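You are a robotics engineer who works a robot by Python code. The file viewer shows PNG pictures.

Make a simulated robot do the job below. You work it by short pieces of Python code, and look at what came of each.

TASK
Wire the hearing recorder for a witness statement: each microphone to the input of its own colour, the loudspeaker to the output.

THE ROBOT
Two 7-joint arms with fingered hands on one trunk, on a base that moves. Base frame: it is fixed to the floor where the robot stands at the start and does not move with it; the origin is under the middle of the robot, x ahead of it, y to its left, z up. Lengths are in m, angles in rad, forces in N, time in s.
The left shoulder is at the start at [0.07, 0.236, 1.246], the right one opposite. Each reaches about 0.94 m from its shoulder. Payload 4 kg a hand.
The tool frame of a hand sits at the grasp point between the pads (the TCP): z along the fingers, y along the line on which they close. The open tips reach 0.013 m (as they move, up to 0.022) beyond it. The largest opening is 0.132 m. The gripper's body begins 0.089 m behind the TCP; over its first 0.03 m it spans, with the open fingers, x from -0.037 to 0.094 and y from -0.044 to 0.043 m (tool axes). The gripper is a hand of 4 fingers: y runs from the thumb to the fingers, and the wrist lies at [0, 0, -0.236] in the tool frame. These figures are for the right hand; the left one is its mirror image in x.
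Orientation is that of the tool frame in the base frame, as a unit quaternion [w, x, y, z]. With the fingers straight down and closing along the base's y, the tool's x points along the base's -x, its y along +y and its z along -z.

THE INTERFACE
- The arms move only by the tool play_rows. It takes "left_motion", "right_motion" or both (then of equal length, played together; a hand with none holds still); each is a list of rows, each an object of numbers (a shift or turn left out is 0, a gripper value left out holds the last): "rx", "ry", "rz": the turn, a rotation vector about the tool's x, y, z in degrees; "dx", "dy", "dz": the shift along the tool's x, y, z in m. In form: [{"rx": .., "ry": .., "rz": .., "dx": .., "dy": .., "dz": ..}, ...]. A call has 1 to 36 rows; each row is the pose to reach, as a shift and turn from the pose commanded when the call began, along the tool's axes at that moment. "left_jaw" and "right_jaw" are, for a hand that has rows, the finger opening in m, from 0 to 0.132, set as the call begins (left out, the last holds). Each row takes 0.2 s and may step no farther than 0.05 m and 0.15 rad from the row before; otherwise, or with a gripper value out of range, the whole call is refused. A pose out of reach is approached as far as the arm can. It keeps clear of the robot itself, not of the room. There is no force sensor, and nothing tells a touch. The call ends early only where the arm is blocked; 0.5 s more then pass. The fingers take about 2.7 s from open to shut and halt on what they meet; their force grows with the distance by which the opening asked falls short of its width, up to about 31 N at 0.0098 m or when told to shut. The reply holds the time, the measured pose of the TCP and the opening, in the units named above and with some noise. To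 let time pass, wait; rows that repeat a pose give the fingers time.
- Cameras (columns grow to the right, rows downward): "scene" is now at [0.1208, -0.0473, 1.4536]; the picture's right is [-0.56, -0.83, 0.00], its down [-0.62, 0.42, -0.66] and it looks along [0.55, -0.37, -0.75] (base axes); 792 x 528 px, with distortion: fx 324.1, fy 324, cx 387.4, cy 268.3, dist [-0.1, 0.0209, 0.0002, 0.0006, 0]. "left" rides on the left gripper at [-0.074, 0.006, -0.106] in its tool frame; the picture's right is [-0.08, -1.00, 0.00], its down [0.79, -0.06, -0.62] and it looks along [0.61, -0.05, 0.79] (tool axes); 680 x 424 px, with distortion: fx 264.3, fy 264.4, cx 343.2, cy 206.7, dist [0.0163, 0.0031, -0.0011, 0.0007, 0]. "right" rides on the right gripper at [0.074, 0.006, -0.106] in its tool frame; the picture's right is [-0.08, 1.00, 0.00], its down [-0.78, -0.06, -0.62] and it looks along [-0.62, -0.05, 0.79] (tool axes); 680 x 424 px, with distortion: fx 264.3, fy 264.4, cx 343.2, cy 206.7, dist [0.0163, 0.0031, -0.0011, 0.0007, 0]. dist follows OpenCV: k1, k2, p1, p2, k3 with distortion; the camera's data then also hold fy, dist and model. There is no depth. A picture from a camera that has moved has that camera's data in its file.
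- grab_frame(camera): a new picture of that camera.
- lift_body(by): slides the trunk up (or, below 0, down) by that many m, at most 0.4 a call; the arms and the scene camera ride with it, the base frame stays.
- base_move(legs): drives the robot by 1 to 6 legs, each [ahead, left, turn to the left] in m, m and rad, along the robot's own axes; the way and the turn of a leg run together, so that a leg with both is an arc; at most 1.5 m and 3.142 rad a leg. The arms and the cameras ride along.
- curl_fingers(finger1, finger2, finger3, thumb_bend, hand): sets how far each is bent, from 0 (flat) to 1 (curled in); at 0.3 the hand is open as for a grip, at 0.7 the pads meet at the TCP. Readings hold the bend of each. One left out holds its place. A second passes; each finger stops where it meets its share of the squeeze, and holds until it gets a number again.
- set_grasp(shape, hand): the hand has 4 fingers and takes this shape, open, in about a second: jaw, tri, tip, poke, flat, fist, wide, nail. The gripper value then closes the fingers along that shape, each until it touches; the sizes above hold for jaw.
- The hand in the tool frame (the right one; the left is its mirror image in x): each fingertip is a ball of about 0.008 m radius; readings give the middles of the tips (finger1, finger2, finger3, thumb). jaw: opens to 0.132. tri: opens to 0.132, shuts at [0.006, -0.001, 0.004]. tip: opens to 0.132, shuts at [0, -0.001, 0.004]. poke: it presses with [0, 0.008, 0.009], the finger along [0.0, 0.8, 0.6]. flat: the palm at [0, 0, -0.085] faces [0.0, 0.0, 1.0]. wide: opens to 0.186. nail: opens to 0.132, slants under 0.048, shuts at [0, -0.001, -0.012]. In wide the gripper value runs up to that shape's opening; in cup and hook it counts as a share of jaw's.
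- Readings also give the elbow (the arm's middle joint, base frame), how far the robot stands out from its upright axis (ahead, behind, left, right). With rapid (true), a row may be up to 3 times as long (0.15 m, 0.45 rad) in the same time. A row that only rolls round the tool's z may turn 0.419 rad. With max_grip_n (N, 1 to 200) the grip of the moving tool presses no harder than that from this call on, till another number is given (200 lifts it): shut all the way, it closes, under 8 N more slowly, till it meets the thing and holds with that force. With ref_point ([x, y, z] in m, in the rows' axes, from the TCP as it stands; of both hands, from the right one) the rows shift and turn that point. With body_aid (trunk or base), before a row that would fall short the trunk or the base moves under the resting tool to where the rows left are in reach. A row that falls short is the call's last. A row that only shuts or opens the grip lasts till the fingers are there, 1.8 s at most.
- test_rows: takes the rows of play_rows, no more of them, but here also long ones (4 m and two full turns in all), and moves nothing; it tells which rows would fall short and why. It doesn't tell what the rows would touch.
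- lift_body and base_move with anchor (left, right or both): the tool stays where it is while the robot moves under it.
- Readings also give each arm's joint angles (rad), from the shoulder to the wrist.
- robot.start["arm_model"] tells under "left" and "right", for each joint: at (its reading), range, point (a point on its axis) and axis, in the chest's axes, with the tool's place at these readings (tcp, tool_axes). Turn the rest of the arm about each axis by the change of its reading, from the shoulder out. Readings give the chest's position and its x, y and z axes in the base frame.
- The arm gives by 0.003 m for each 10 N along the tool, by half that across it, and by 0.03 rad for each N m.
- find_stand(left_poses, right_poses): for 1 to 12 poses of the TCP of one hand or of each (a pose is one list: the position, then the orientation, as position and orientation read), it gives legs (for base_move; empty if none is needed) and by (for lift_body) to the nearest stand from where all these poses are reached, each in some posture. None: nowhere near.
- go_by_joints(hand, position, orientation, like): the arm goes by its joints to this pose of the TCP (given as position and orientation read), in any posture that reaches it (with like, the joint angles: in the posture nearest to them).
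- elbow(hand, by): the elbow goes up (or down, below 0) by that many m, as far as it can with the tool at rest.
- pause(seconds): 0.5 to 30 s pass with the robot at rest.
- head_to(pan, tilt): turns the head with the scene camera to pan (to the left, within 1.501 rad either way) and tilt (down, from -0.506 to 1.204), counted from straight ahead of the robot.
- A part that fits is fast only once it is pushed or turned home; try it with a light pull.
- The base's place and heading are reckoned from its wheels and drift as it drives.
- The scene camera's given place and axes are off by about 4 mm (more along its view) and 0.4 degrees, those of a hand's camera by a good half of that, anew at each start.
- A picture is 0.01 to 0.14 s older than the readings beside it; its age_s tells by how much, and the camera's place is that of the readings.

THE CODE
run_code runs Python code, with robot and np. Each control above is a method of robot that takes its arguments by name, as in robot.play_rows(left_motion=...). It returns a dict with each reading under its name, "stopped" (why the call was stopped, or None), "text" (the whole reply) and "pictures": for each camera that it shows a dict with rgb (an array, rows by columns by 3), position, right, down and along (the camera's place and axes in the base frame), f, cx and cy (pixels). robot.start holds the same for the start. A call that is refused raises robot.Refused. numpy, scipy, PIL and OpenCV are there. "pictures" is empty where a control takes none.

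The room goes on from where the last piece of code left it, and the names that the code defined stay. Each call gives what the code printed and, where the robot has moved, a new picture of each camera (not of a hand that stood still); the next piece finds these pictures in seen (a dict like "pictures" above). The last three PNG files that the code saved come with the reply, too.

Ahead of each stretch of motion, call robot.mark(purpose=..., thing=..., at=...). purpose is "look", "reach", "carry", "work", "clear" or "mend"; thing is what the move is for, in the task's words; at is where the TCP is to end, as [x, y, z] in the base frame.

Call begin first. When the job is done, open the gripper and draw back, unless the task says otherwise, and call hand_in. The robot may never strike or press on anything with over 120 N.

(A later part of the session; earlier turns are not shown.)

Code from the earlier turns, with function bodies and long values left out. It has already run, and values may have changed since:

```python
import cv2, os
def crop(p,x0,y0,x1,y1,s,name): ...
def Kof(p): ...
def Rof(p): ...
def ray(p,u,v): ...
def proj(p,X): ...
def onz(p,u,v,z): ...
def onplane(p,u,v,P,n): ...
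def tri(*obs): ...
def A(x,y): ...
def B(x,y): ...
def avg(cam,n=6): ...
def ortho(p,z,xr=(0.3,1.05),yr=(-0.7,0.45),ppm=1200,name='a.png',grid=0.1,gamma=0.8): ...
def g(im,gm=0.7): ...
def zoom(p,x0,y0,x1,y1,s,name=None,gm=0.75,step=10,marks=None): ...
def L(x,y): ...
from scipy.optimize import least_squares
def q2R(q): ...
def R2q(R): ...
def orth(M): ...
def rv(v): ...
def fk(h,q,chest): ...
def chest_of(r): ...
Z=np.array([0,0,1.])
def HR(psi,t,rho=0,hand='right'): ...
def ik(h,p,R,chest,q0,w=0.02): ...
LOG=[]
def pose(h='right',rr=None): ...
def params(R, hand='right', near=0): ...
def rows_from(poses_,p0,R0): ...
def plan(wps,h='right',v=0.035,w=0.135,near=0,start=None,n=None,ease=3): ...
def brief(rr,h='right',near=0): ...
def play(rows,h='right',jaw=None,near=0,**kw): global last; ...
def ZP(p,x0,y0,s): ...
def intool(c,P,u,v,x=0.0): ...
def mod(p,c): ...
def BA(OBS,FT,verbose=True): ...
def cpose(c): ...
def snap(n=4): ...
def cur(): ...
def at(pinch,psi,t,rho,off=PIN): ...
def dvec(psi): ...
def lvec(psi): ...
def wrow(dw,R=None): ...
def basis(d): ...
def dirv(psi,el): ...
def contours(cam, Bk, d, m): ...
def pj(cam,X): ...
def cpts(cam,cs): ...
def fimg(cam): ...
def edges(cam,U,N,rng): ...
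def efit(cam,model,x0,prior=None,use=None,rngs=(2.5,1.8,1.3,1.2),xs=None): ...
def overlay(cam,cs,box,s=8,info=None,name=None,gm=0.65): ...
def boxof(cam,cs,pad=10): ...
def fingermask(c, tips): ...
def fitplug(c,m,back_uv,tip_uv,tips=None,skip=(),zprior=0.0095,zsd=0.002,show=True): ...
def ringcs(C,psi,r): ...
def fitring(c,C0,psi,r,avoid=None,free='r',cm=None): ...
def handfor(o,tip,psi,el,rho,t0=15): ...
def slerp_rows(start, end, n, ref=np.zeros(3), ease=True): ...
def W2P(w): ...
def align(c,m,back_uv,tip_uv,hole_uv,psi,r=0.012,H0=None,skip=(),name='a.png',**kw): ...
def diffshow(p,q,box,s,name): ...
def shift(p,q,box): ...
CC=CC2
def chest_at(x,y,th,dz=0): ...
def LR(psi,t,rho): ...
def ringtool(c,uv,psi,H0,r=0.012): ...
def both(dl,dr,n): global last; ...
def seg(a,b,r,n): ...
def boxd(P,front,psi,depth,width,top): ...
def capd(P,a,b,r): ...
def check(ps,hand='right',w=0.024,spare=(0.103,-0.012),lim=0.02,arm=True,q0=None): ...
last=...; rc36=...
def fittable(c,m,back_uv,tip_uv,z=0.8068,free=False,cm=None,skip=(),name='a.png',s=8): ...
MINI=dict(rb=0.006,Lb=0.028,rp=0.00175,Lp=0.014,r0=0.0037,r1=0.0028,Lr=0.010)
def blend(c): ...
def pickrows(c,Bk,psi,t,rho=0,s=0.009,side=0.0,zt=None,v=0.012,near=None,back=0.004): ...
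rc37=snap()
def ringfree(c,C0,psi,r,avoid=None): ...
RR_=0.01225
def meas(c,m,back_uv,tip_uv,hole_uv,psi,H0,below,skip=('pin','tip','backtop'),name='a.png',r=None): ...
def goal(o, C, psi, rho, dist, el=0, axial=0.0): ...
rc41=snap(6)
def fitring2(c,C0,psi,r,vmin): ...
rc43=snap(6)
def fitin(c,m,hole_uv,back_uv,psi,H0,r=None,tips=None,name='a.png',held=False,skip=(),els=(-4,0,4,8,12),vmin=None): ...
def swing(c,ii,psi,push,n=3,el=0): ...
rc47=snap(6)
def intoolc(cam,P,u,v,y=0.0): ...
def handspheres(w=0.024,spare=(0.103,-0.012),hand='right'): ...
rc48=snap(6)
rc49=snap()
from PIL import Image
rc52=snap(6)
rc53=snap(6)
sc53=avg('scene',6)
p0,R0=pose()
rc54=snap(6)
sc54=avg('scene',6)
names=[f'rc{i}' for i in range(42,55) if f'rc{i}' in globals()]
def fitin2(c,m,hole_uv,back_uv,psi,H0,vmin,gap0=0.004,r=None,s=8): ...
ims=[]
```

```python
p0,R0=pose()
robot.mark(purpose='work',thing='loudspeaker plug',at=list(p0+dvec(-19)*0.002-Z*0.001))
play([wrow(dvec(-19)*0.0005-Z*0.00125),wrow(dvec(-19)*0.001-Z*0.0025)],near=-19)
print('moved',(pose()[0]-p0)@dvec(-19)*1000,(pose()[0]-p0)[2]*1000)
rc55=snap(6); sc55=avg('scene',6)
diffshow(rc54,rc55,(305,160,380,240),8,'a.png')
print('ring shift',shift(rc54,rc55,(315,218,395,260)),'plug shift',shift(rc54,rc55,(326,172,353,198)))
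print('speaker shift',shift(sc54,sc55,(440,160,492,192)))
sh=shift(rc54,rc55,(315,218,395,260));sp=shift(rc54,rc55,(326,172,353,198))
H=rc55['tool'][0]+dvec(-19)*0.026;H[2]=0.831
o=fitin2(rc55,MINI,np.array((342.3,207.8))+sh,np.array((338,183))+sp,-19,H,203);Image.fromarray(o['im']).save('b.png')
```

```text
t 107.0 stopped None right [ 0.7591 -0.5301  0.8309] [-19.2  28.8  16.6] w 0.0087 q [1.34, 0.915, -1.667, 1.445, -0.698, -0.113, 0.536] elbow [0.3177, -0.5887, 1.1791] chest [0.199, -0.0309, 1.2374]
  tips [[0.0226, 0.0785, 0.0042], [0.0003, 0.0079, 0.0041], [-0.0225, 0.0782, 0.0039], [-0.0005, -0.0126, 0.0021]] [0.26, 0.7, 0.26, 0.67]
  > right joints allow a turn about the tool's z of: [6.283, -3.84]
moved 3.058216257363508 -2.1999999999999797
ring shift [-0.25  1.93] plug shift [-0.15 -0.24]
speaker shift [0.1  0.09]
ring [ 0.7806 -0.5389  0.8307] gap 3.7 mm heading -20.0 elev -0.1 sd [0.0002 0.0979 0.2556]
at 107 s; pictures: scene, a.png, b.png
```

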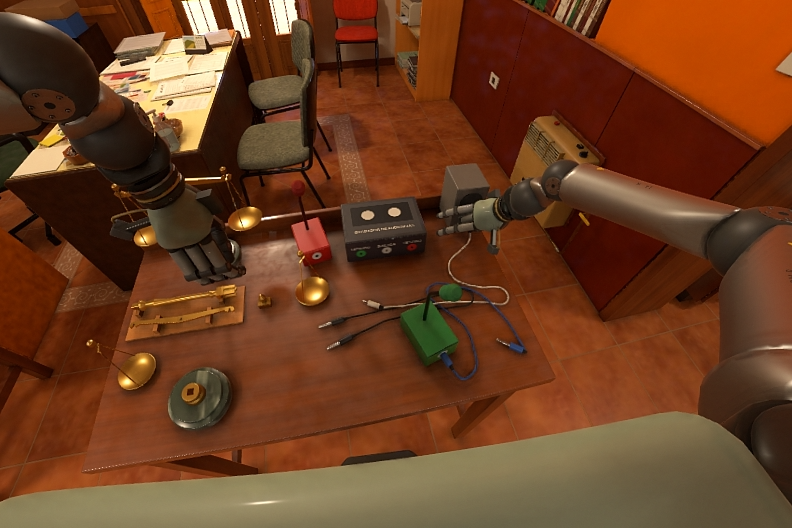

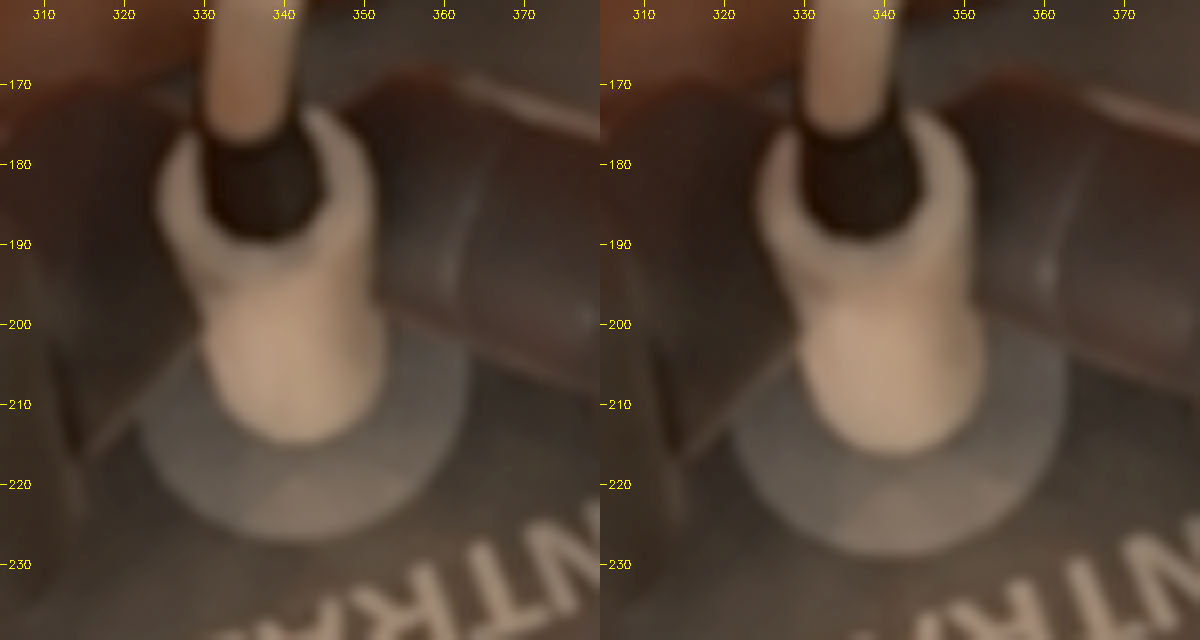

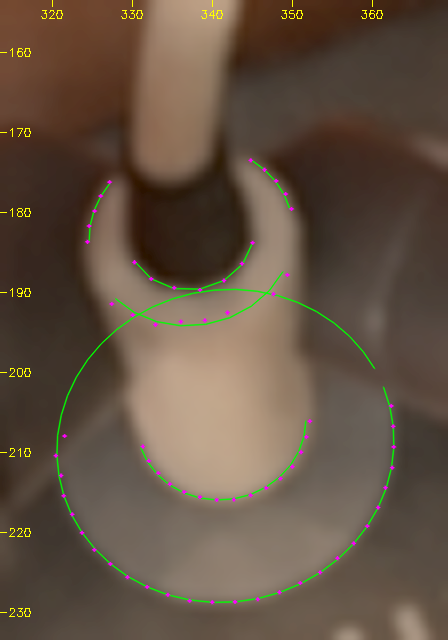

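```python
for r_ in LOG:
    p,R=pose('right',r_)
    print(r_['time'],np.array(r_['right_position']),params(R,near=0).round(1),r_['right_width'],'L',r_['left_position'],'chest',r_['chest position'],r_['robot x, y, heading'],np.array(r_['chest axes'])[2])
```

```text
9.9 [ 0.5146 -0.3835  0.8684] [169.7  19.7   0.4] 0.0252 L [0.56, -0.0287, 1.0603] chest [0.0054, -0.0019, 1.2432] [-0.0037, 0.003, 0.003] [ 0.0042 -0.0015  1.    ]
11.0 [ 0.5193 -0.3974  0.8854] [170.1  22.2  -0.2] 0.024 L [0.5599, -0.0288, 1.0603] chest [0.0053, -0.0021, 1.2432] [-0.0037, 0.003, 0.003] [ 0.0041 -0.0017  1.    ]
14.5 [ 0.5141 -0.3828  0.8614] [170.2  22.2  -0.1] 0.0252 L [0.5601, -0.0286, 1.0603] chest [0.0055, -0.0018, 1.2432] [-0.0037, 0.003, 0.003] [ 0.0042 -0.0015  1.    ]
16.3 [ 0.4978 -0.3787  0.8156] [170.   17.8  -2.3] 0.0242 L [0.5576, -0.0289, 1.0608] chest [0.0042, -0.0016, 1.2428] [-0.0037, 0.0029, 0.003] [ 0.003  -0.0015  1.    ]
17.4 [ 0.4977 -0.3795  0.8158] [170.2  17.8  -1.8] 0.0073 L [0.5579, -0.0288, 1.0603] chest [0.0043, -0.0014, 1.2426] [-0.0037, 0.003, 0.003] [ 0.0032 -0.0014  1.    ]
19.3 [ 0.479  -0.3848  0.8454] [166.3  18.1   1.6] 0.0 L [0.559, -0.0275, 1.0603] chest [0.0041, -0.0016, 1.2434] [-0.0037, 0.003, 0.003] [ 0.004  -0.0017  1.    ]
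21.1 [ 0.4911 -0.3798  0.8197] [169.5  14.4   0.3] 0.0226 L [0.5578, -0.0275, 1.0617] chest [0.002, -0.002, 1.2433] [-0.0038, 0.0029, 0.003] [ 0.0021 -0.0015  1.    ]
22.2 [ 0.4931 -0.3823  0.8165] [169.5  14.6   1.5] 0.0206 L [0.5579, -0.0269, 1.0612] chest [0.004, -0.0012, 1.2432] [-0.0036, 0.0031, 0.003] [ 0.0035 -0.0011  1.    ]
23.1 [ 0.4929 -0.3858  0.8158] [169.7  14.5   1.6] 0.0229 L [0.5578, -0.0271, 1.0609] chest [0.004, -0.0009, 1.2431] [-0.0037, 0.003, 0.003] [ 0.0035 -0.0008  1.    ]
24.0 [ 0.4923 -0.3857  0.8154] [169.6  14.6   1.3] 0.0226 L [0.5584, -0.0263, 1.0605] chest [0.0029, -0.0005, 1.2433] [-0.0037, 0.003, 0.003] [ 0.0027 -0.0001  1.    ]
24.7 [ 0.492  -0.3856  0.8158] [169.7  14.7   1.6] 0.0139 L [0.5601, -0.0268, 1.0616] chest [0.0048, -0.0002, 1.2435] [-0.0037, 0.003, 0.003] [ 0.0036 -0.0009  1.    ]
27.1 [ 0.4237 -0.3791  0.8188] [174.   14.9   1.9] 0.008 L [0.5603, -0.027, 1.0616] chest [0.0043, -0.0021, 1.2427] [-0.0037, 0.003, 0.003] [ 0.0038 -0.0017  1.    ]
35.1 [ 0.4062 -0.2872  0.8392] [ 0.1 15.1  4.9] 0.0091 L [0.5604, -0.0269, 1.0615] chest [0.0055, -0.0032, 1.241] [-0.0037, 0.003, 0.003] [ 0.0034 -0.0017  1.    ]
36.9 [ 0.4153 -0.2894  0.8452] [-8.9 -1.3 20. ] 0.009 L [0.5603, -0.0269, 1.0615] chest [0.0056, -0.0034, 1.241] [-0.0037, 0.003, 0.003] [ 0.0035 -0.0018  1.    ]
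37.9 [ 0.4279 -0.2877  0.8401] [-9.  -1.2 20. ] 0.0079 L [0.5604, -0.0268, 1.0615] chest [0.0057, -0.0032, 1.241] [-0.0037, 0.003, 0.003] [ 0.0036 -0.0017  1.    ]
39.2 [ 0.4389 -0.2868  0.8404] [-8.9 -1.3 20. ] 0.0077 L [0.5602, -0.0269, 1.0615] chest [0.0052, -0.0033, 1.241] [-0.0038, 0.003, 0.003] [ 0.0031 -0.0017  1.    ]
40.5 [ 0.4448 -0.2875  0.8434] [-9.  -1.4 20. ] 0.0077 L [0.5603, -0.027, 1.0616] chest [0.0053, -0.0034, 1.241] [-0.0037, 0.003, 0.003] [ 0.0032 -0.0018  1.    ]
43.3 [ 0.4341 -0.2856  0.8312] [-0.7  3.8 17.9] 0.0249 L [0.5604, -0.0269, 1.0615] chest [0.0057, -0.0033, 1.241] [-0.0037, 0.003, 0.003] [ 0.0035 -0.0018  1.    ]
45.0 [ 0.4347 -0.2866  0.8306] [-0.9  3.8 17.8] 0.0077 L [0.5604, -0.0271, 1.0615] chest [0.0058, -0.0037, 1.2409] [-0.0037, 0.003, 0.003] [ 0.0036 -0.0021  1.    ]
46.3 [ 0.4423 -0.2862  0.829 ] [-0.6  3.6 17.8] 0.0077 L [0.5598, -0.0269, 1.0616] chest [0.004, -0.0026, 1.2416] [-0.0038, 0.003, 0.003] [ 0.0029 -0.0018  1.    ]
47.5 [ 0.4521 -0.2888  0.8285] [-0.6  3.6 17.8] 0.0077 L [0.5604, -0.027, 1.0615] chest [0.004, -0.0031, 1.2415] [-0.0037, 0.003, 0.003] [ 0.0034 -0.0019  1.    ]
49.0 [ 0.451  -0.2894  0.8358] [-0.8  3.9 17.8] 0.0221 L [0.5605, -0.0269, 1.0615] chest [0.0043, -0.0029, 1.2416] [-0.0037, 0.003, 0.003] [ 0.0036 -0.0018  1.    ]
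50.8 [ 0.4516 -0.2904  0.8354] [-0.8  3.8 17.8] 0.009 L [0.5605, -0.027, 1.0615] chest [0.006, -0.0026, 1.2413] [-0.0037, 0.003, 0.003] [ 0.0039 -0.0018  1.    ]
52.0 [ 0.4563 -0.291   0.8365] [-0.9  3.5 17.6] 0.0091 L [0.5602, -0.027, 1.0615] chest [0.0036, -0.003, 1.2411] [-0.0038, 0.003, 0.003] [ 0.0032 -0.0019  1.    ]
53.7 [ 0.4538 -0.2898  0.8371] [-0.9  3.8 17.6] 0.0451 L [0.5603, -0.0269, 1.0614] chest [0.0038, -0.0015, 1.2423] [-0.0037, 0.003, 0.003] [ 0.0036 -0.0018  1.    ]
64.9 [ 0.46   -0.2876  0.8362] [-0.1  3.6 18. ] 0.0099 L [0.6347, -0.2971, 0.8449] chest [0.202, -0.0307, 1.2393] [0.1979, -0.032, -0.332] [ 0.003  -0.0025  1.    ]
82.3 [ 0.7363 -0.2265  0.8151] [73.3 20.  -0.4] 0.0204 L [0.6989, 0.0201, 1.05] chest [0.2016, -0.0284, 1.2399] [0.1979, -0.0321, -0.332] [ 0.0032 -0.0005  1.    ]
83.4 [ 0.7378 -0.2257  0.8153] [73.2 20.  -0.5] 0.0046 L [0.6989, 0.0201, 1.0501] chest [0.2019, -0.0284, 1.2399] [0.1979, -0.032, -0.332] [ 0.0035 -0.0005  1.    ]
84.5 [ 0.733  -0.2286  0.8296] [73.1 19.9 -0.2] 0.0049 L [0.699, 0.02, 1.0502] chest [0.2021, -0.0287, 1.2399] [0.1978, -0.032, -0.332] [ 0.0037 -0.0007  1.    ]
90.1 [ 0.7045 -0.5081  0.8484] [-18.9  20.   22. ] 0.006 L [0.6985, 0.0193, 1.049] chest [0.202, -0.0296, 1.2439] [0.1979, -0.032, -0.332] [ 0.0032 -0.0015  1.    ]
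91.5 [ 0.7248 -0.5203  0.8474] [-13.3  18.9  22.3] 0.006 L [0.6985, 0.0193, 1.049] chest [0.2022, -0.0296, 1.2439] [0.1979, -0.032, -0.332] [ 0.0034 -0.0015  1.    ]
93.0 [ 0.7382 -0.5214  0.8415] [-13.5  18.8  22.3] 0.005 L [0.6985, 0.0194, 1.049] chest [0.2022, -0.0295, 1.2439] [0.1979, -0.032, -0.332] [ 0.0033 -0.0014  1.    ]
94.7 [ 0.7352 -0.5153  0.8294] [-13.5  18.7  22.3] 0.0279 L [0.6986, 0.0193, 1.049] chest [0.2023, -0.0296, 1.2439] [0.1979, -0.032, -0.332] [ 0.0034 -0.0015  1.    ]
95.8 [ 0.7363 -0.5133  0.8339] [-23.3  19.9  20. ] 0.0196 L [0.6988, 0.0189, 1.0502] chest [0.2015, -0.0294, 1.2374] [0.1979, -0.032, -0.332] [ 0.0033 -0.0013  1.    ]
97.1 [ 0.7363 -0.5147  0.8332] [-23.2  19.9  20. ] 0.0071 L [0.6998, 0.0181, 1.0501] chest [0.2016, -0.0296, 1.2376] [0.1979, -0.032, -0.332] [ 0.0034 -0.0015  1.    ]
98.5 [ 0.7386 -0.5215  0.8343] [-13.8  16.1  20.2] 0.0074 L [0.6996, 0.0182, 1.0502] chest [0.2012, -0.0294, 1.2376] [0.1978, -0.032, -0.332] [ 0.003  -0.0014  1.    ]
99.6 [ 0.7438 -0.5227  0.832 ] [-13.9  15.9  20.2] 0.0074 L [0.6982, 0.0198, 1.0498] chest [0.2021, -0.0289, 1.2369] [0.1978, -0.032, -0.332] [ 0.0024 -0.001   1.    ]
100.9 [ 0.7408 -0.5203  0.835 ] [-19.   29.4  16.8] 0.0181 L [0.6987, 0.0196, 1.0497] chest [0.2014, -0.0305, 1.2372] [0.1979, -0.0321, -0.332] [ 0.003  -0.0015  1.    ]
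102.8 [ 0.7412 -0.5208  0.8346] [-18.8  29.5  16.8] 0.0086 L [0.6987, 0.0193, 1.0487] chest [0.2018, -0.0305, 1.2372] [0.1979, -0.032, -0.332] [ 0.0034 -0.0015  1.    ]
104.0 [ 0.7467 -0.5236  0.8328] [-19.   29.2  16.8] 0.0085 L [0.6989, 0.019, 1.0484] chest [0.2015, -0.0305, 1.2371] [0.1978, -0.032, -0.332] [ 0.0033 -0.0015  1.    ]
105.1 [ 0.7546 -0.5264  0.8338] [-19.   29.1  16.6] 0.0084 L [0.6984, 0.019, 1.0488] chest [0.2011, -0.0306, 1.2371] [0.1979, -0.032, -0.332] [ 0.0029 -0.0016  1.    ]
105.7 [ 0.7559 -0.5278  0.8331] [-19.   28.9  16.6] 0.0085 L [0.6986, 0.0184, 1.0505] chest [0.2, -0.0304, 1.2382] [0.1978, -0.032, -0.332] [ 0.0021 -0.0016  1.    ]
106.4 [ 0.7559 -0.53    0.8331] [-19.2  28.7  16.7] 0.0088 L [0.6982, 0.0184, 1.0506] chest [0.1995, -0.0313, 1.2374] [0.1977, -0.032, -0.332] [ 0.0015 -0.0016  1.    ]
107.0 [ 0.7591 -0.5301  0.8309] [-19.2  28.8  16.6] 0.0087 L [0.6976, 0.0197, 1.0513] chest [0.199, -0.0309, 1.2374] [0.1978, -0.032, -0.332] [ 0.001  -0.0013  1.    ]
at 107 s; pictures: none, as the robot has not moved
```

```python
names=[f'rc{i}' for i in range(20,42) if f'rc{i}' in globals()]
ims=[]
for n in names:
    c=globals()[n]
    z_=zoom(c,300,150,385,280,3); cv2.putText(z_,n,(150,380),0,0.7,(0,255,0),2); ims.append(z_)
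    print(n,c['tool'][0].round(4),params(c['tool'][1],near=0).round(1))
while len(ims)%8: ims.append(np.zeros_like(ims[0]))
Image.fromarray(np.vstack([np.hstack(ims[i:i+8]) for i in range(0,len(ims),8)])).save('a.png')
```

```text
rc20 [ 0.4332 -0.2861  0.832 ] [-0.8  3.8 17.8]
rc21 [ 0.4401 -0.2852  0.83  ] [-0.7  3.6 17.8]
rc22 [ 0.4519 -0.2874  0.8292] [-0.8  3.5 17.8]
rc23 [ 0.4501 -0.2881  0.8369] [-0.8  3.8 17.8]
rc24 [ 0.4497 -0.289   0.8354] [-0.9  3.7 17.7]
rc25 [ 0.4555 -0.2911  0.8376] [-0.9  3.6 17.7]
rc26 [ 0.4518 -0.289   0.8366] [-0.9  3.8 17.7]
rc27 [ 0.4586 -0.2833  0.8379] [-0.2  3.5 18. ]
rc28 [ 0.4596 -0.2862  0.8371] [-0.3  3.5 18. ]
rc29 [ 0.4587 -0.2858  0.8373] [-0.2  3.5 17.9]
rc30 [ 0.4571 -0.286   0.8365] [-0.3  3.1 17.9]
rc31 [ 0.4595 -0.2853  0.8372] [-0.1  2.9 18. ]
rc32 [ 0.4623 -0.2855  0.8354] [-0.3  3.  18. ]
rc33 [ 0.4689 -0.2868  0.8376] [-0.2  2.9 17.9]
rc34 [ 0.469  -0.2869  0.8377] [-0.2  2.8 17.9]
rc35 [ 0.4677 -0.2862  0.8374] [-0.3  3.4 17.9]
rc36 [ 0.7201 -0.2481  0.869 ] [73.7 19.8 -2. ]
rc37 [ 0.7352 -0.227   0.8142] [73.3 20.  -0.3]
rc38 [ 0.7362 -0.227   0.817 ] [73.3 20.  -0.4]
rc39 [ 0.7319 -0.2286  0.8304] [73.1 20.  -0.1]
rc40 [ 0.7042 -0.5053  0.8483] [-19.   20.   21.9]
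rc41 [ 0.7241 -0.5182  0.846 ] [-13.4  18.8  22.4]
at 107 s; pictures: none, as the robot has not moved
```

```python
ims=[]
for n in ['rc22','rc25','rc28','rc30','rc31','rc32','rc33','rc35']:
    c=globals()[n]
    z_=zoom(c,305,160,380,270,5); cv2.putText(z_,n,(250,540),0,0.7,(0,255,0),2); ims.append(z_)
Image.fromarray(np.vstack([np.hstack(ims[i:i+4]) for i in range(0,len(ims),4)])).save('b.png')
import os;print(os.getcwd())
```

```text
/workdir/runs/start0
at 107 s; pictures: b.png
```

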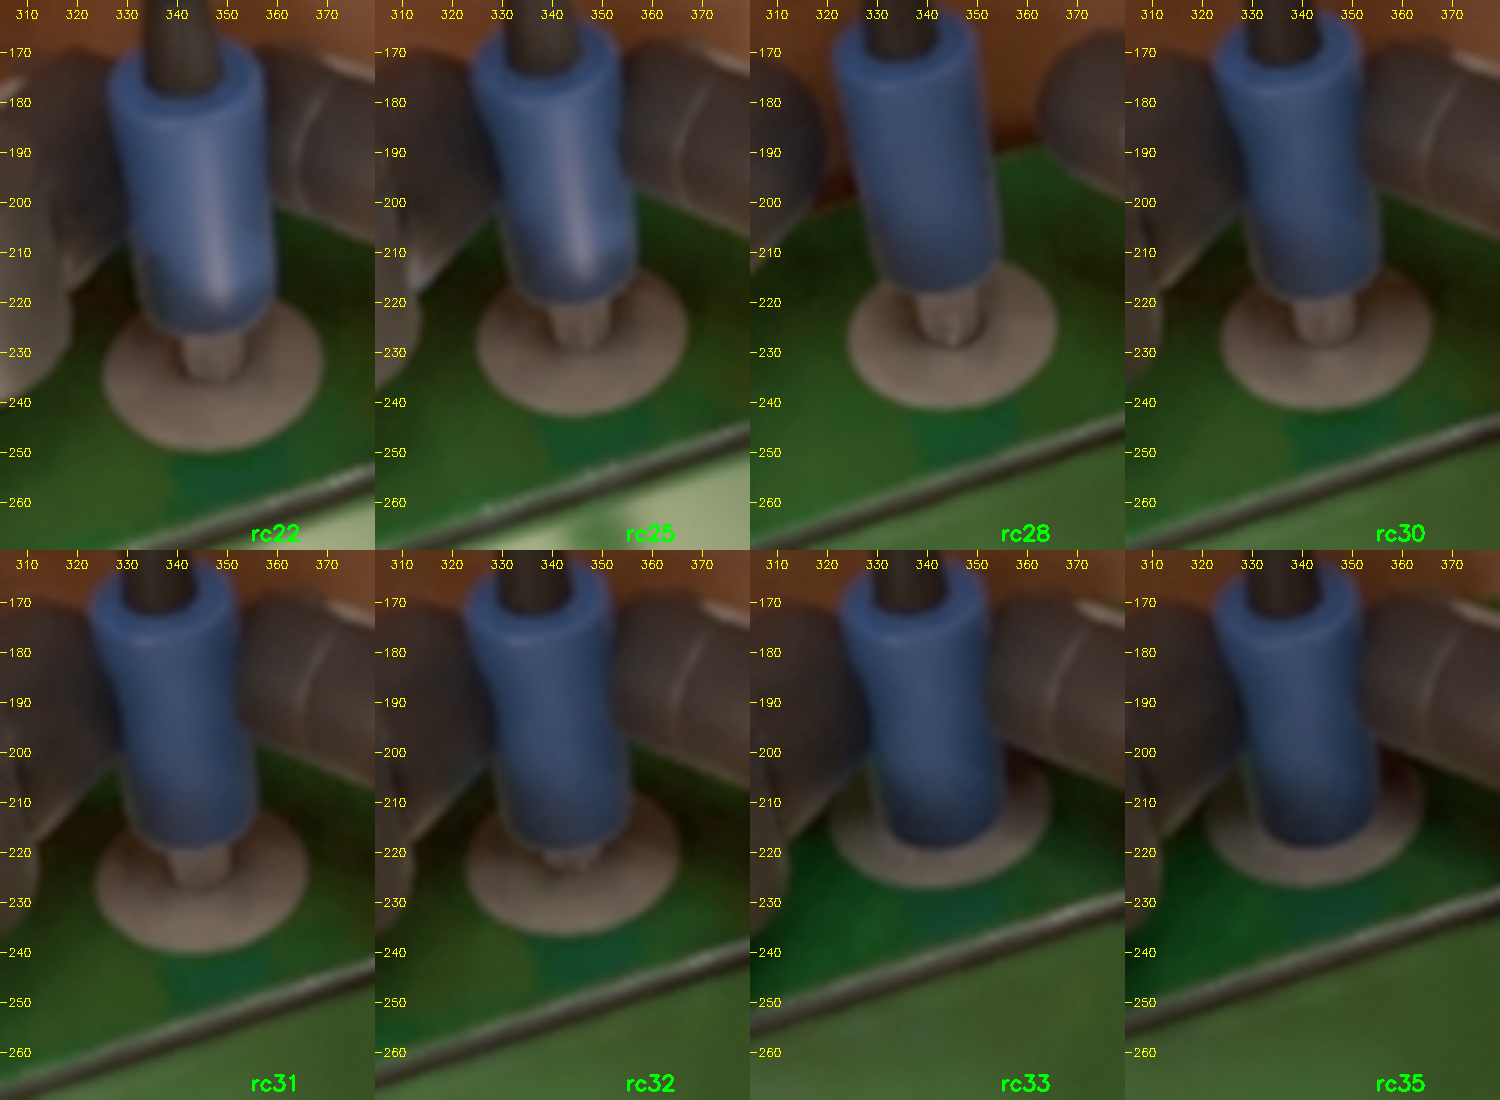

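```python
p0,R0=pose()
robot.mark(purpose='work',thing='loudspeaker plug',at=list(p0+dvec(-19)*0.0035))
play([wrow(dvec(-19.5)*0.0018-Z*0.0005),wrow(dvec(-19.5)*0.0035-Z*0.001)],near=-19)
print('moved',(pose()[0]-p0)@dvec(-19)*1000,(pose()[0]-p0)[2]*1000,last['chest axes'])
rc56=snap(6); sc56=avg('scene',6)
diffshow(rc55,rc56,(305,160,380,240),8,'a.png')
sh=shift(rc54,rc56,(315,218,395,260));sp=shift(rc54,rc56,(326,172,353,198));print(sh,sp)
print('speaker shift',shift(sc55,sc56,(440,160,492,192)))
H=rc56['tool'][0]+dvec(-19)*0.026;H[2]=0.831
o=fitin2(rc56,MINI,np.array((342.3,207.8))+sh,np.array((338,183))+sp,-19,H,203);Image.fromarray(o['im']).save('b.png')
```

```text
t 107.8 stopped None right [ 0.7612 -0.5327  0.8295] [-19.2  28.7  16.5] w 0.0092 q [1.339, 0.904, -1.667, 1.426, -0.698, -0.106, 0.529] elbow [0.3237, -0.5886, 1.1811] chest [0.1992, -0.0312, 1.2373]
  tips [[0.0226, 0.0785, 0.0042], [0.0, 0.0078, 0.0034], [-0.0225, 0.0782, 0.0039], [-0.0002, -0.011, 0.002]] [0.26, 0.71, 0.26, 0.67]
  > right joints allow a turn about the tool's z of: [6.283, -3.84]
moved 2.832066210347143 -1.3999999999999568 [[0.9455, -0.3256, -0.0016], [0.3256, 0.9455, 0.0011], [0.0012, -0.0015, 1.0]]
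[0.06 0.48] [0.06 0.88]
speaker shift [0.12 0.03]
ring [ 0.7818 -0.5396  0.8297] gap 3.9 mm heading -19.3 elev -0.0 sd [0.0002 0.0984 0.2634]
at 108 s; pictures: scene, a.png, b.png
```

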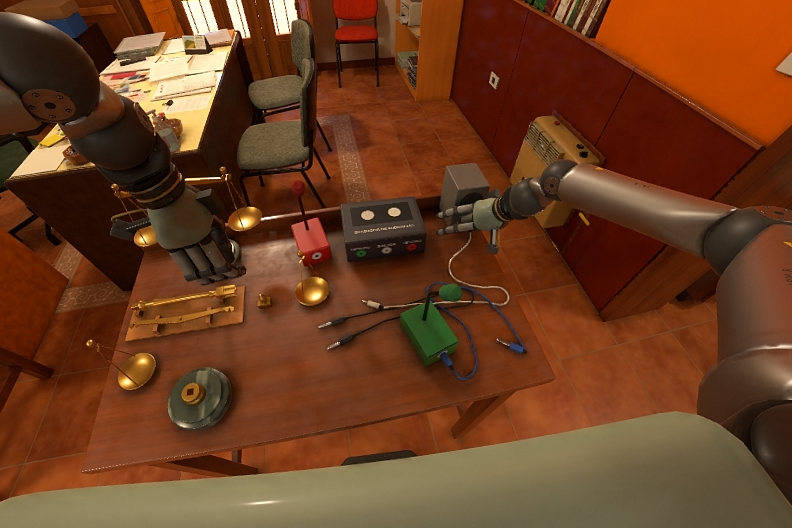

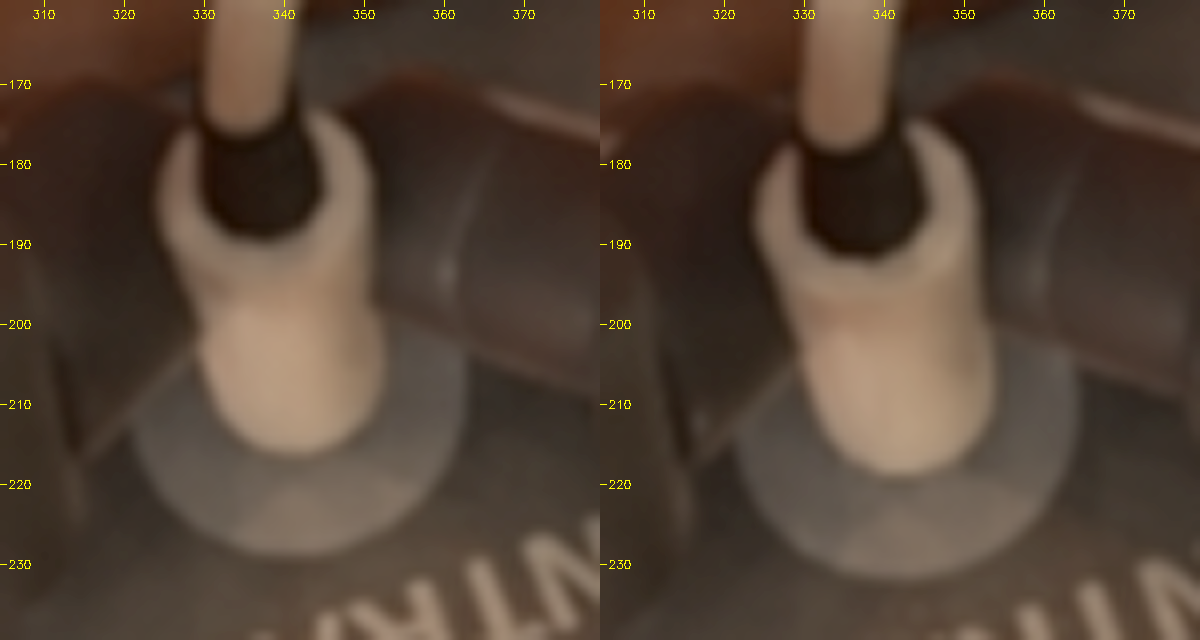

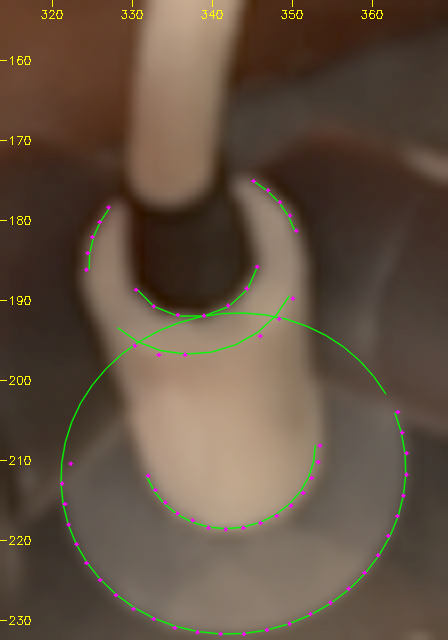

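```python
Image.fromarray(np.hstack([zoom(rc36,290,90,400,230,6),zoom(rc37,290,150,400,290,6)])).save('a.png')
Image.fromarray(np.hstack([zoom(rc41,310,140,370,230,10),zoom(rc43,310,160,370,250,10)])).save('c.png')
```

```text
at 108 s; pictures: a.png, c.png
```

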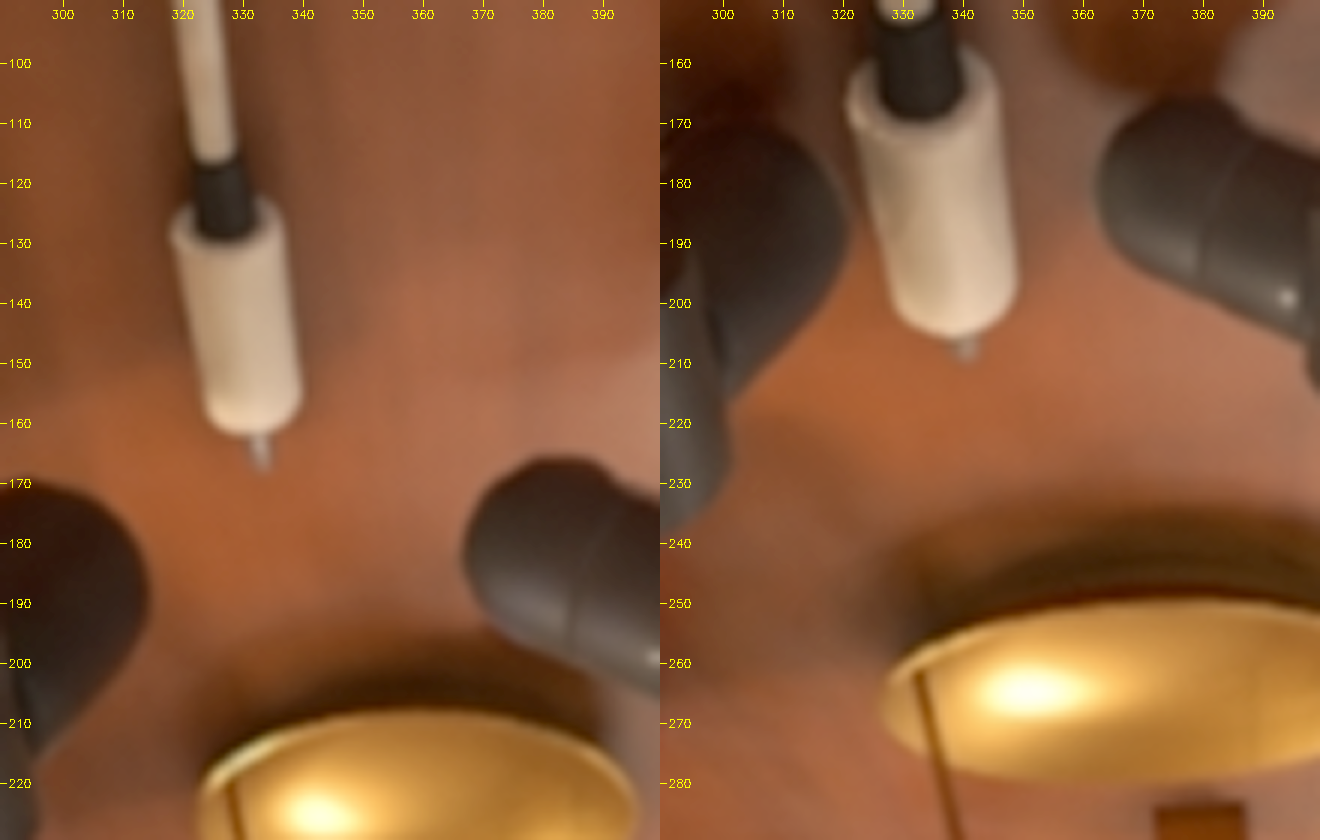

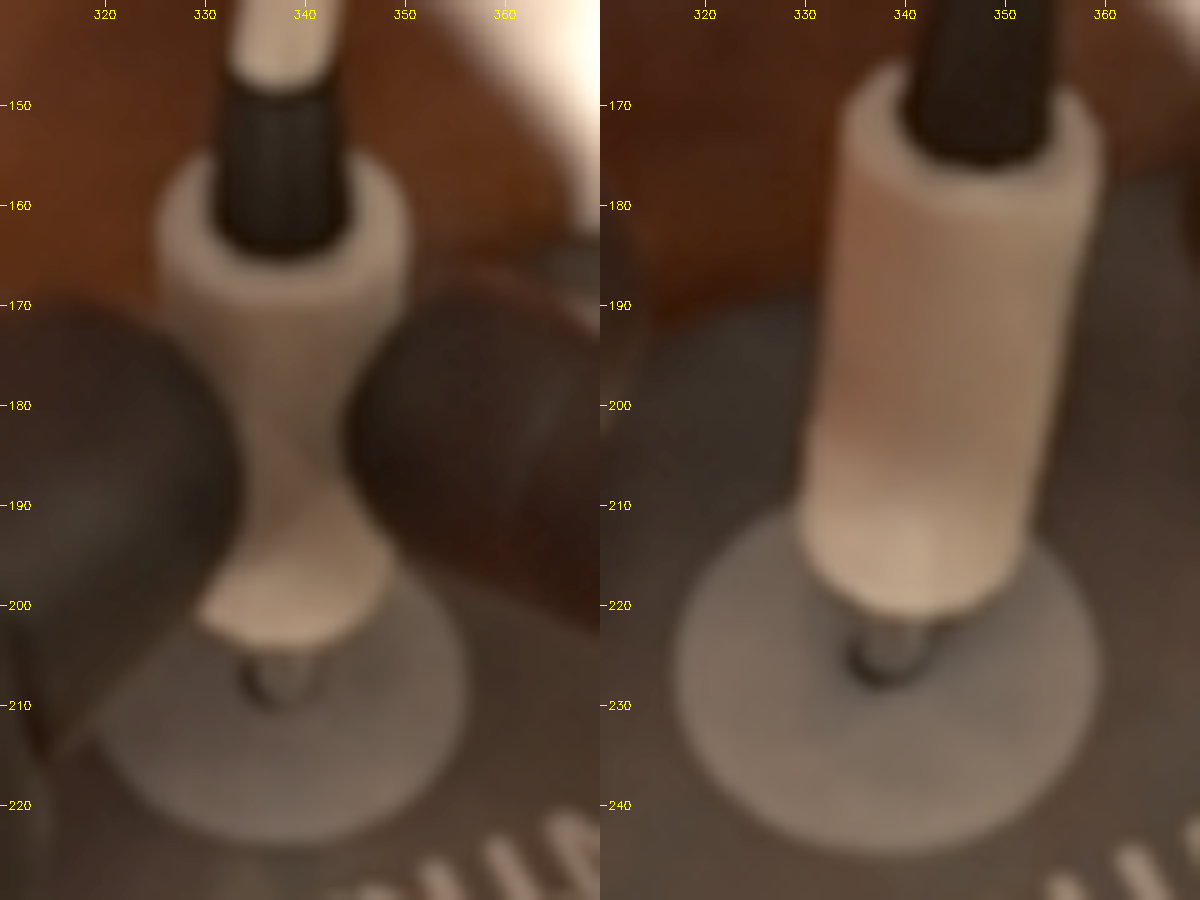

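```python
p0,R0=pose()
robot.mark(purpose='work',thing='loudspeaker plug',at=list(p0-dvec(-19)*0.004))
dw=-dvec(-19)*0.012+Z*0.003
play([wrow(dw*s) for s in (0.3,0.6,0.85,1.0)],near=-19)
print('moved',(pose()[0]-p0)@dvec(-19)*1000,(pose()[0]-p0)[2]*1000,last['chest axes'])
rc57=snap(6); sc57=avg('scene',6)
diffshow(rc56,rc57,(305,160,380,240),8,'a.png')
print('speaker shift',shift(sc56,sc57,(440,160,492,192)))
H=rc57['tool'][0]+dvec(-19)*0.024;H[2]=0.831
o=fitin2(rc57,MINI,(342.5,210),(337.5,185),-19,H,203);Image.fromarray(o['im']).save('b.png')
```

```text
t 109.2 stopped None right [ 0.7577 -0.5281  0.834 ] [-18.9  29.4  16.9] w 0.0084 q [1.339, 0.929, -1.674, 1.473, -0.677, -0.127, 0.539] elbow [0.3176, -0.5925, 1.1853] chest [0.2023, -0.032, 1.2412]
  tips [[0.0239, 0.0769, 0.0037], [-0.0001, 0.0083, 0.0042], [-0.0227, 0.0764, 0.006], [-0.0004, -0.0129, 0.0015]] [0.27, 0.7, 0.28, 0.67]
  > right joints allow a turn about the tool's z of: [6.283, -3.84]
moved -4.80692852510046 4.4999999999999485 [[0.9456, -0.3252, -0.004], [0.3252, 0.9456, 0.0006], [0.0036, -0.0019, 1.0]]
speaker shift [-0.01  0.37]
ring [ 0.7792 -0.5359  0.834 ] gap 3.2 mm heading -19.3 elev -3.0 sd [0.0003 0.1004 0.2241]
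at 109 s; pictures: scene, right, a.png, b.png
```

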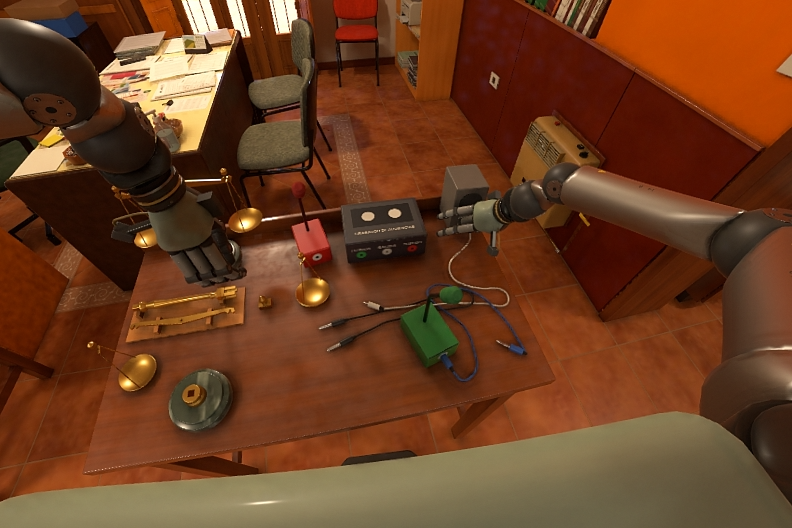

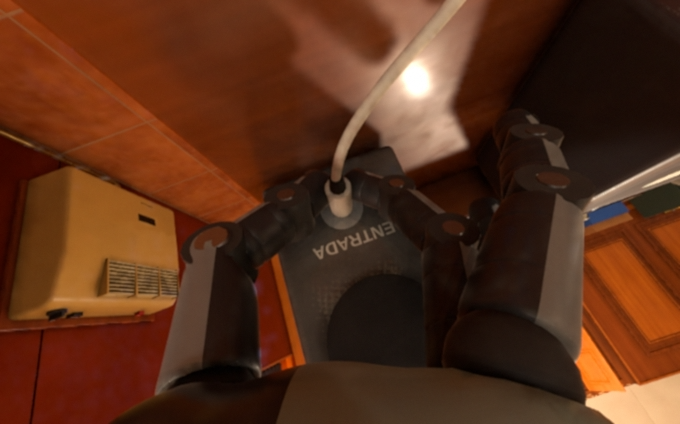

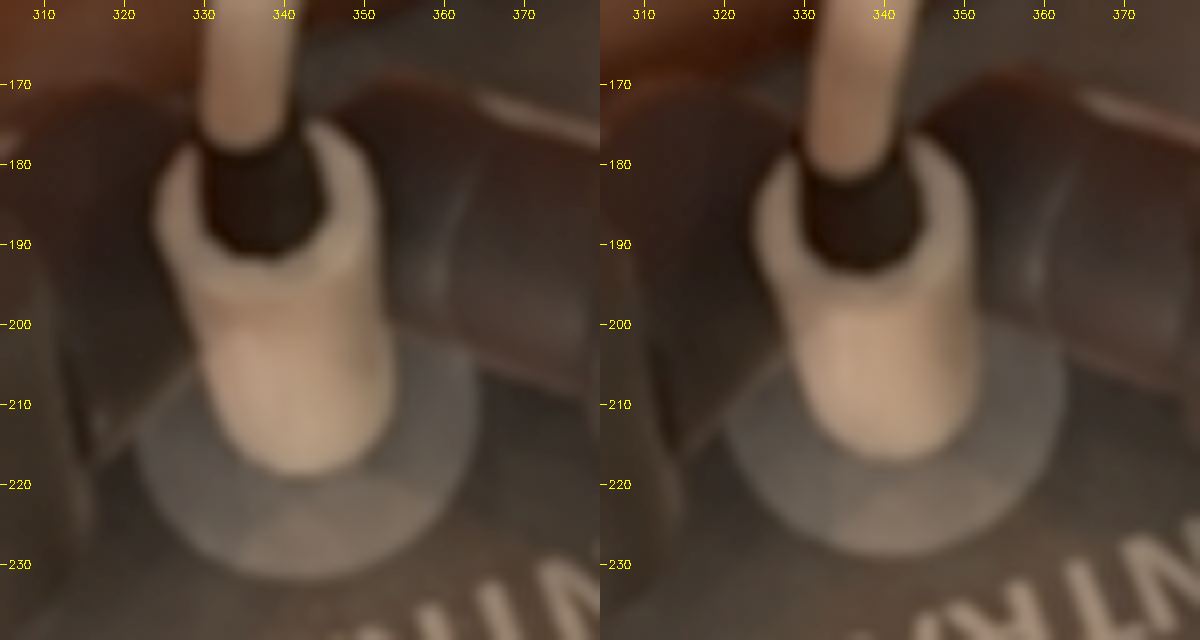

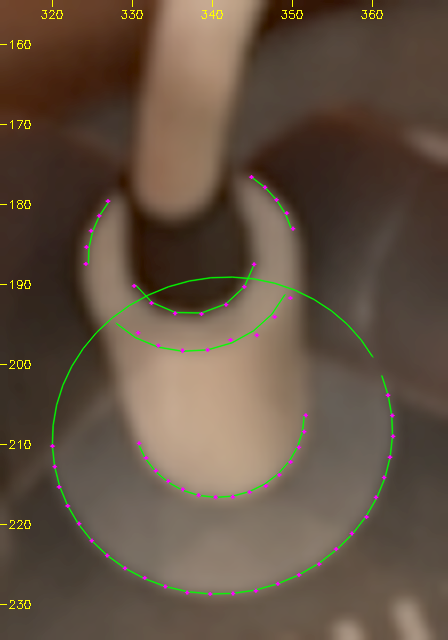

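```python
p0,R0=pose()
dw=-dvec(-19)*0.004-Z*0.0015
play([wrow(dw*s) for s in (0.5,1.0)],near=-19)
print('moved',(pose()[0]-p0)@dvec(-19)*1000,(pose()[0]-p0)[2]*1000,last['chest axes'])
rc58=snap(6); sc58=avg('scene',6)
diffshow(rc57,rc58,(305,160,380,240),8,'a.png')
print('speaker shift',shift(sc57,sc58,(440,160,492,192)),'recorder',shift(sc57,sc58,(340,195,425,260)))
H=rc58['tool'][0]+dvec(-19)*0.024;H[2]=0.831
o=fitin2(rc58,MINI,(341.5,210),(337.5,186),-19,H,203);Image.fromarray(o['im']).save('b.png')
```

```text
t 110.1 stopped None right [ 0.7559 -0.5266  0.8338] [-18.9  29.7  16.8] w 0.0079 q [1.335, 0.935, -1.672, 1.487, -0.674, -0.136, 0.543] elbow [0.3144, -0.5926, 1.1863] chest [0.2033, -0.0314, 1.2412]
  tips [[0.0239, 0.0769, 0.0037], [-0.0001, 0.0083, 0.0042], [-0.0228, 0.0777, 0.0038], [-0.0003, -0.0134, 0.0027]] [0.28, 0.71, 0.27, 0.67]
  > right joints allow a turn about the tool's z of: [5.061, -3.84]
moved -2.1902856677645466 -0.19999999999997797 [[0.9456, -0.3252, -0.0046], [0.3252, 0.9456, 0.0006], [0.0042, -0.0021, 1.0]]
speaker shift [0.09 0.21] recorder [ 0.01 -0.01]
ring [ 0.7782 -0.535   0.8332] gap 3.2 mm heading -18.7 elev -2.9 sd [0.0003 0.097  0.2229]
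at 110 s; pictures: scene, a.png, b.png
```

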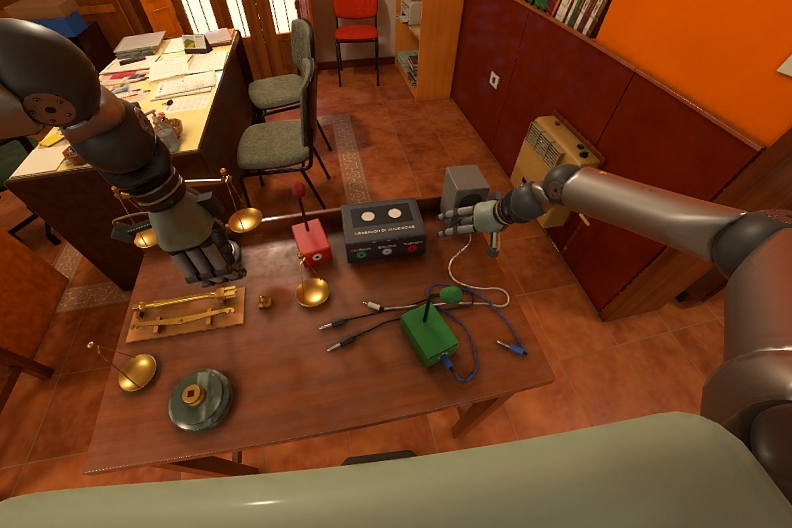

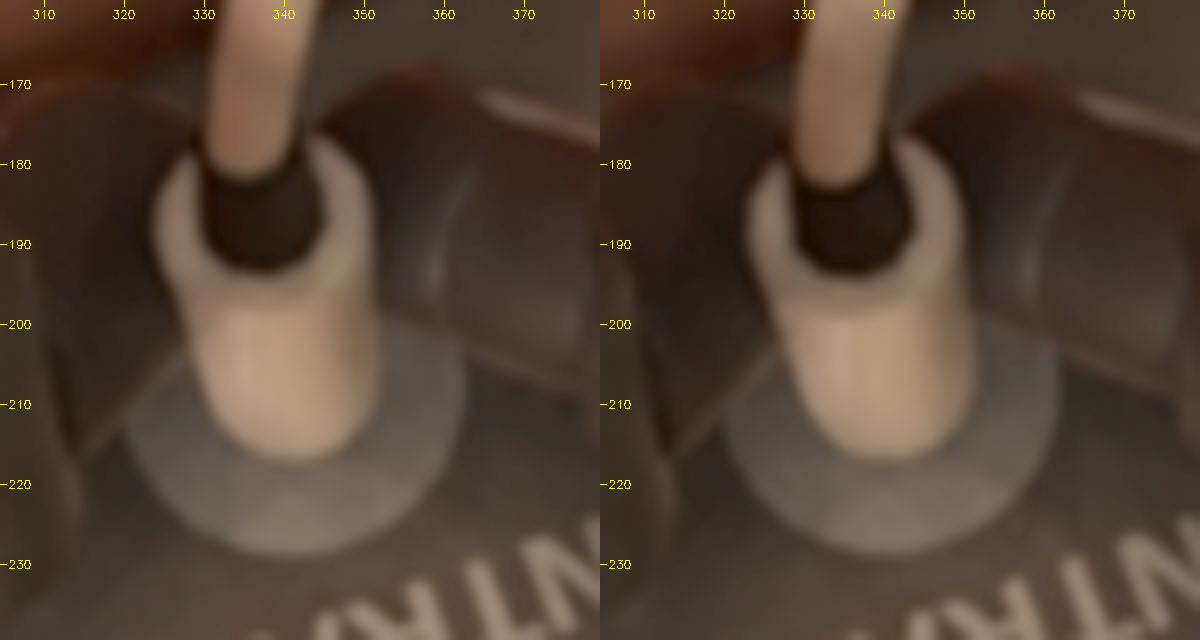

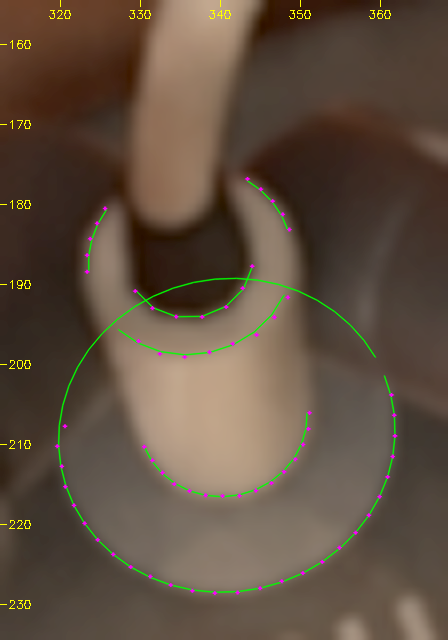

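```python
p0,R0=pose()
dw=-dvec(-19)*0.003-Z*0.0025+lvec(-19)*0.0005
play([wrow(dw*s) for s in (0.5,1.0)],near=-19)
print('moved',(pose()[0]-p0)@dvec(-19)*1000,(pose()[0]-p0)[2]*1000,last['chest axes'])
rc59=snap(6); sc59=avg('scene',6)
diffshow(rc58,rc59,(305,160,380,240),8,'a.png')
print('speaker shift',shift(sc58,sc59,(440,160,492,192)),'recorder',shift(sc58,sc59,(340,195,425,260)))
H=rc59['tool'][0]+dvec(-19)*0.024;H[2]=0.831
o=fitin2(rc59,MINI,(341.5,211),(336.5,186),-19,H,203);Image.fromarray(o['im']).save('b.png')
```

```text
t 110.9 stopped None right [ 0.7547 -0.5246  0.8309] [-18.9  29.7  16.8] w 0.0078 q [1.33, 0.941, -1.674, 1.496, -0.668, -0.14, 0.541] elbow [0.3115, -0.5931, 1.1865] chest [0.2032, -0.0313, 1.2412]
  tips [[0.0229, 0.0779, 0.0046], [0.0004, 0.0069, 0.0029], [-0.023, 0.0782, 0.0036], [0.0, -0.012, 0.0019]] [0.27, 0.71, 0.26, 0.67]
  > right joints allow a turn about the tool's z of: [4.887, -3.84]
moved -1.7857585996334742 -2.9000000000000137 [[0.9456, -0.3254, -0.0046], [0.3254, 0.9456, 0.0006], [0.0042, -0.002, 1.0]]
speaker shift [0.08 0.65] recorder [-0.03 -0.  ]
ring [ 0.7754 -0.5339  0.8324] gap 3.0 mm heading -18.9 elev -2.4 sd [0.0002 0.0991 0.2231]
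at 111 s; pictures: scene, a.png, b.png
```

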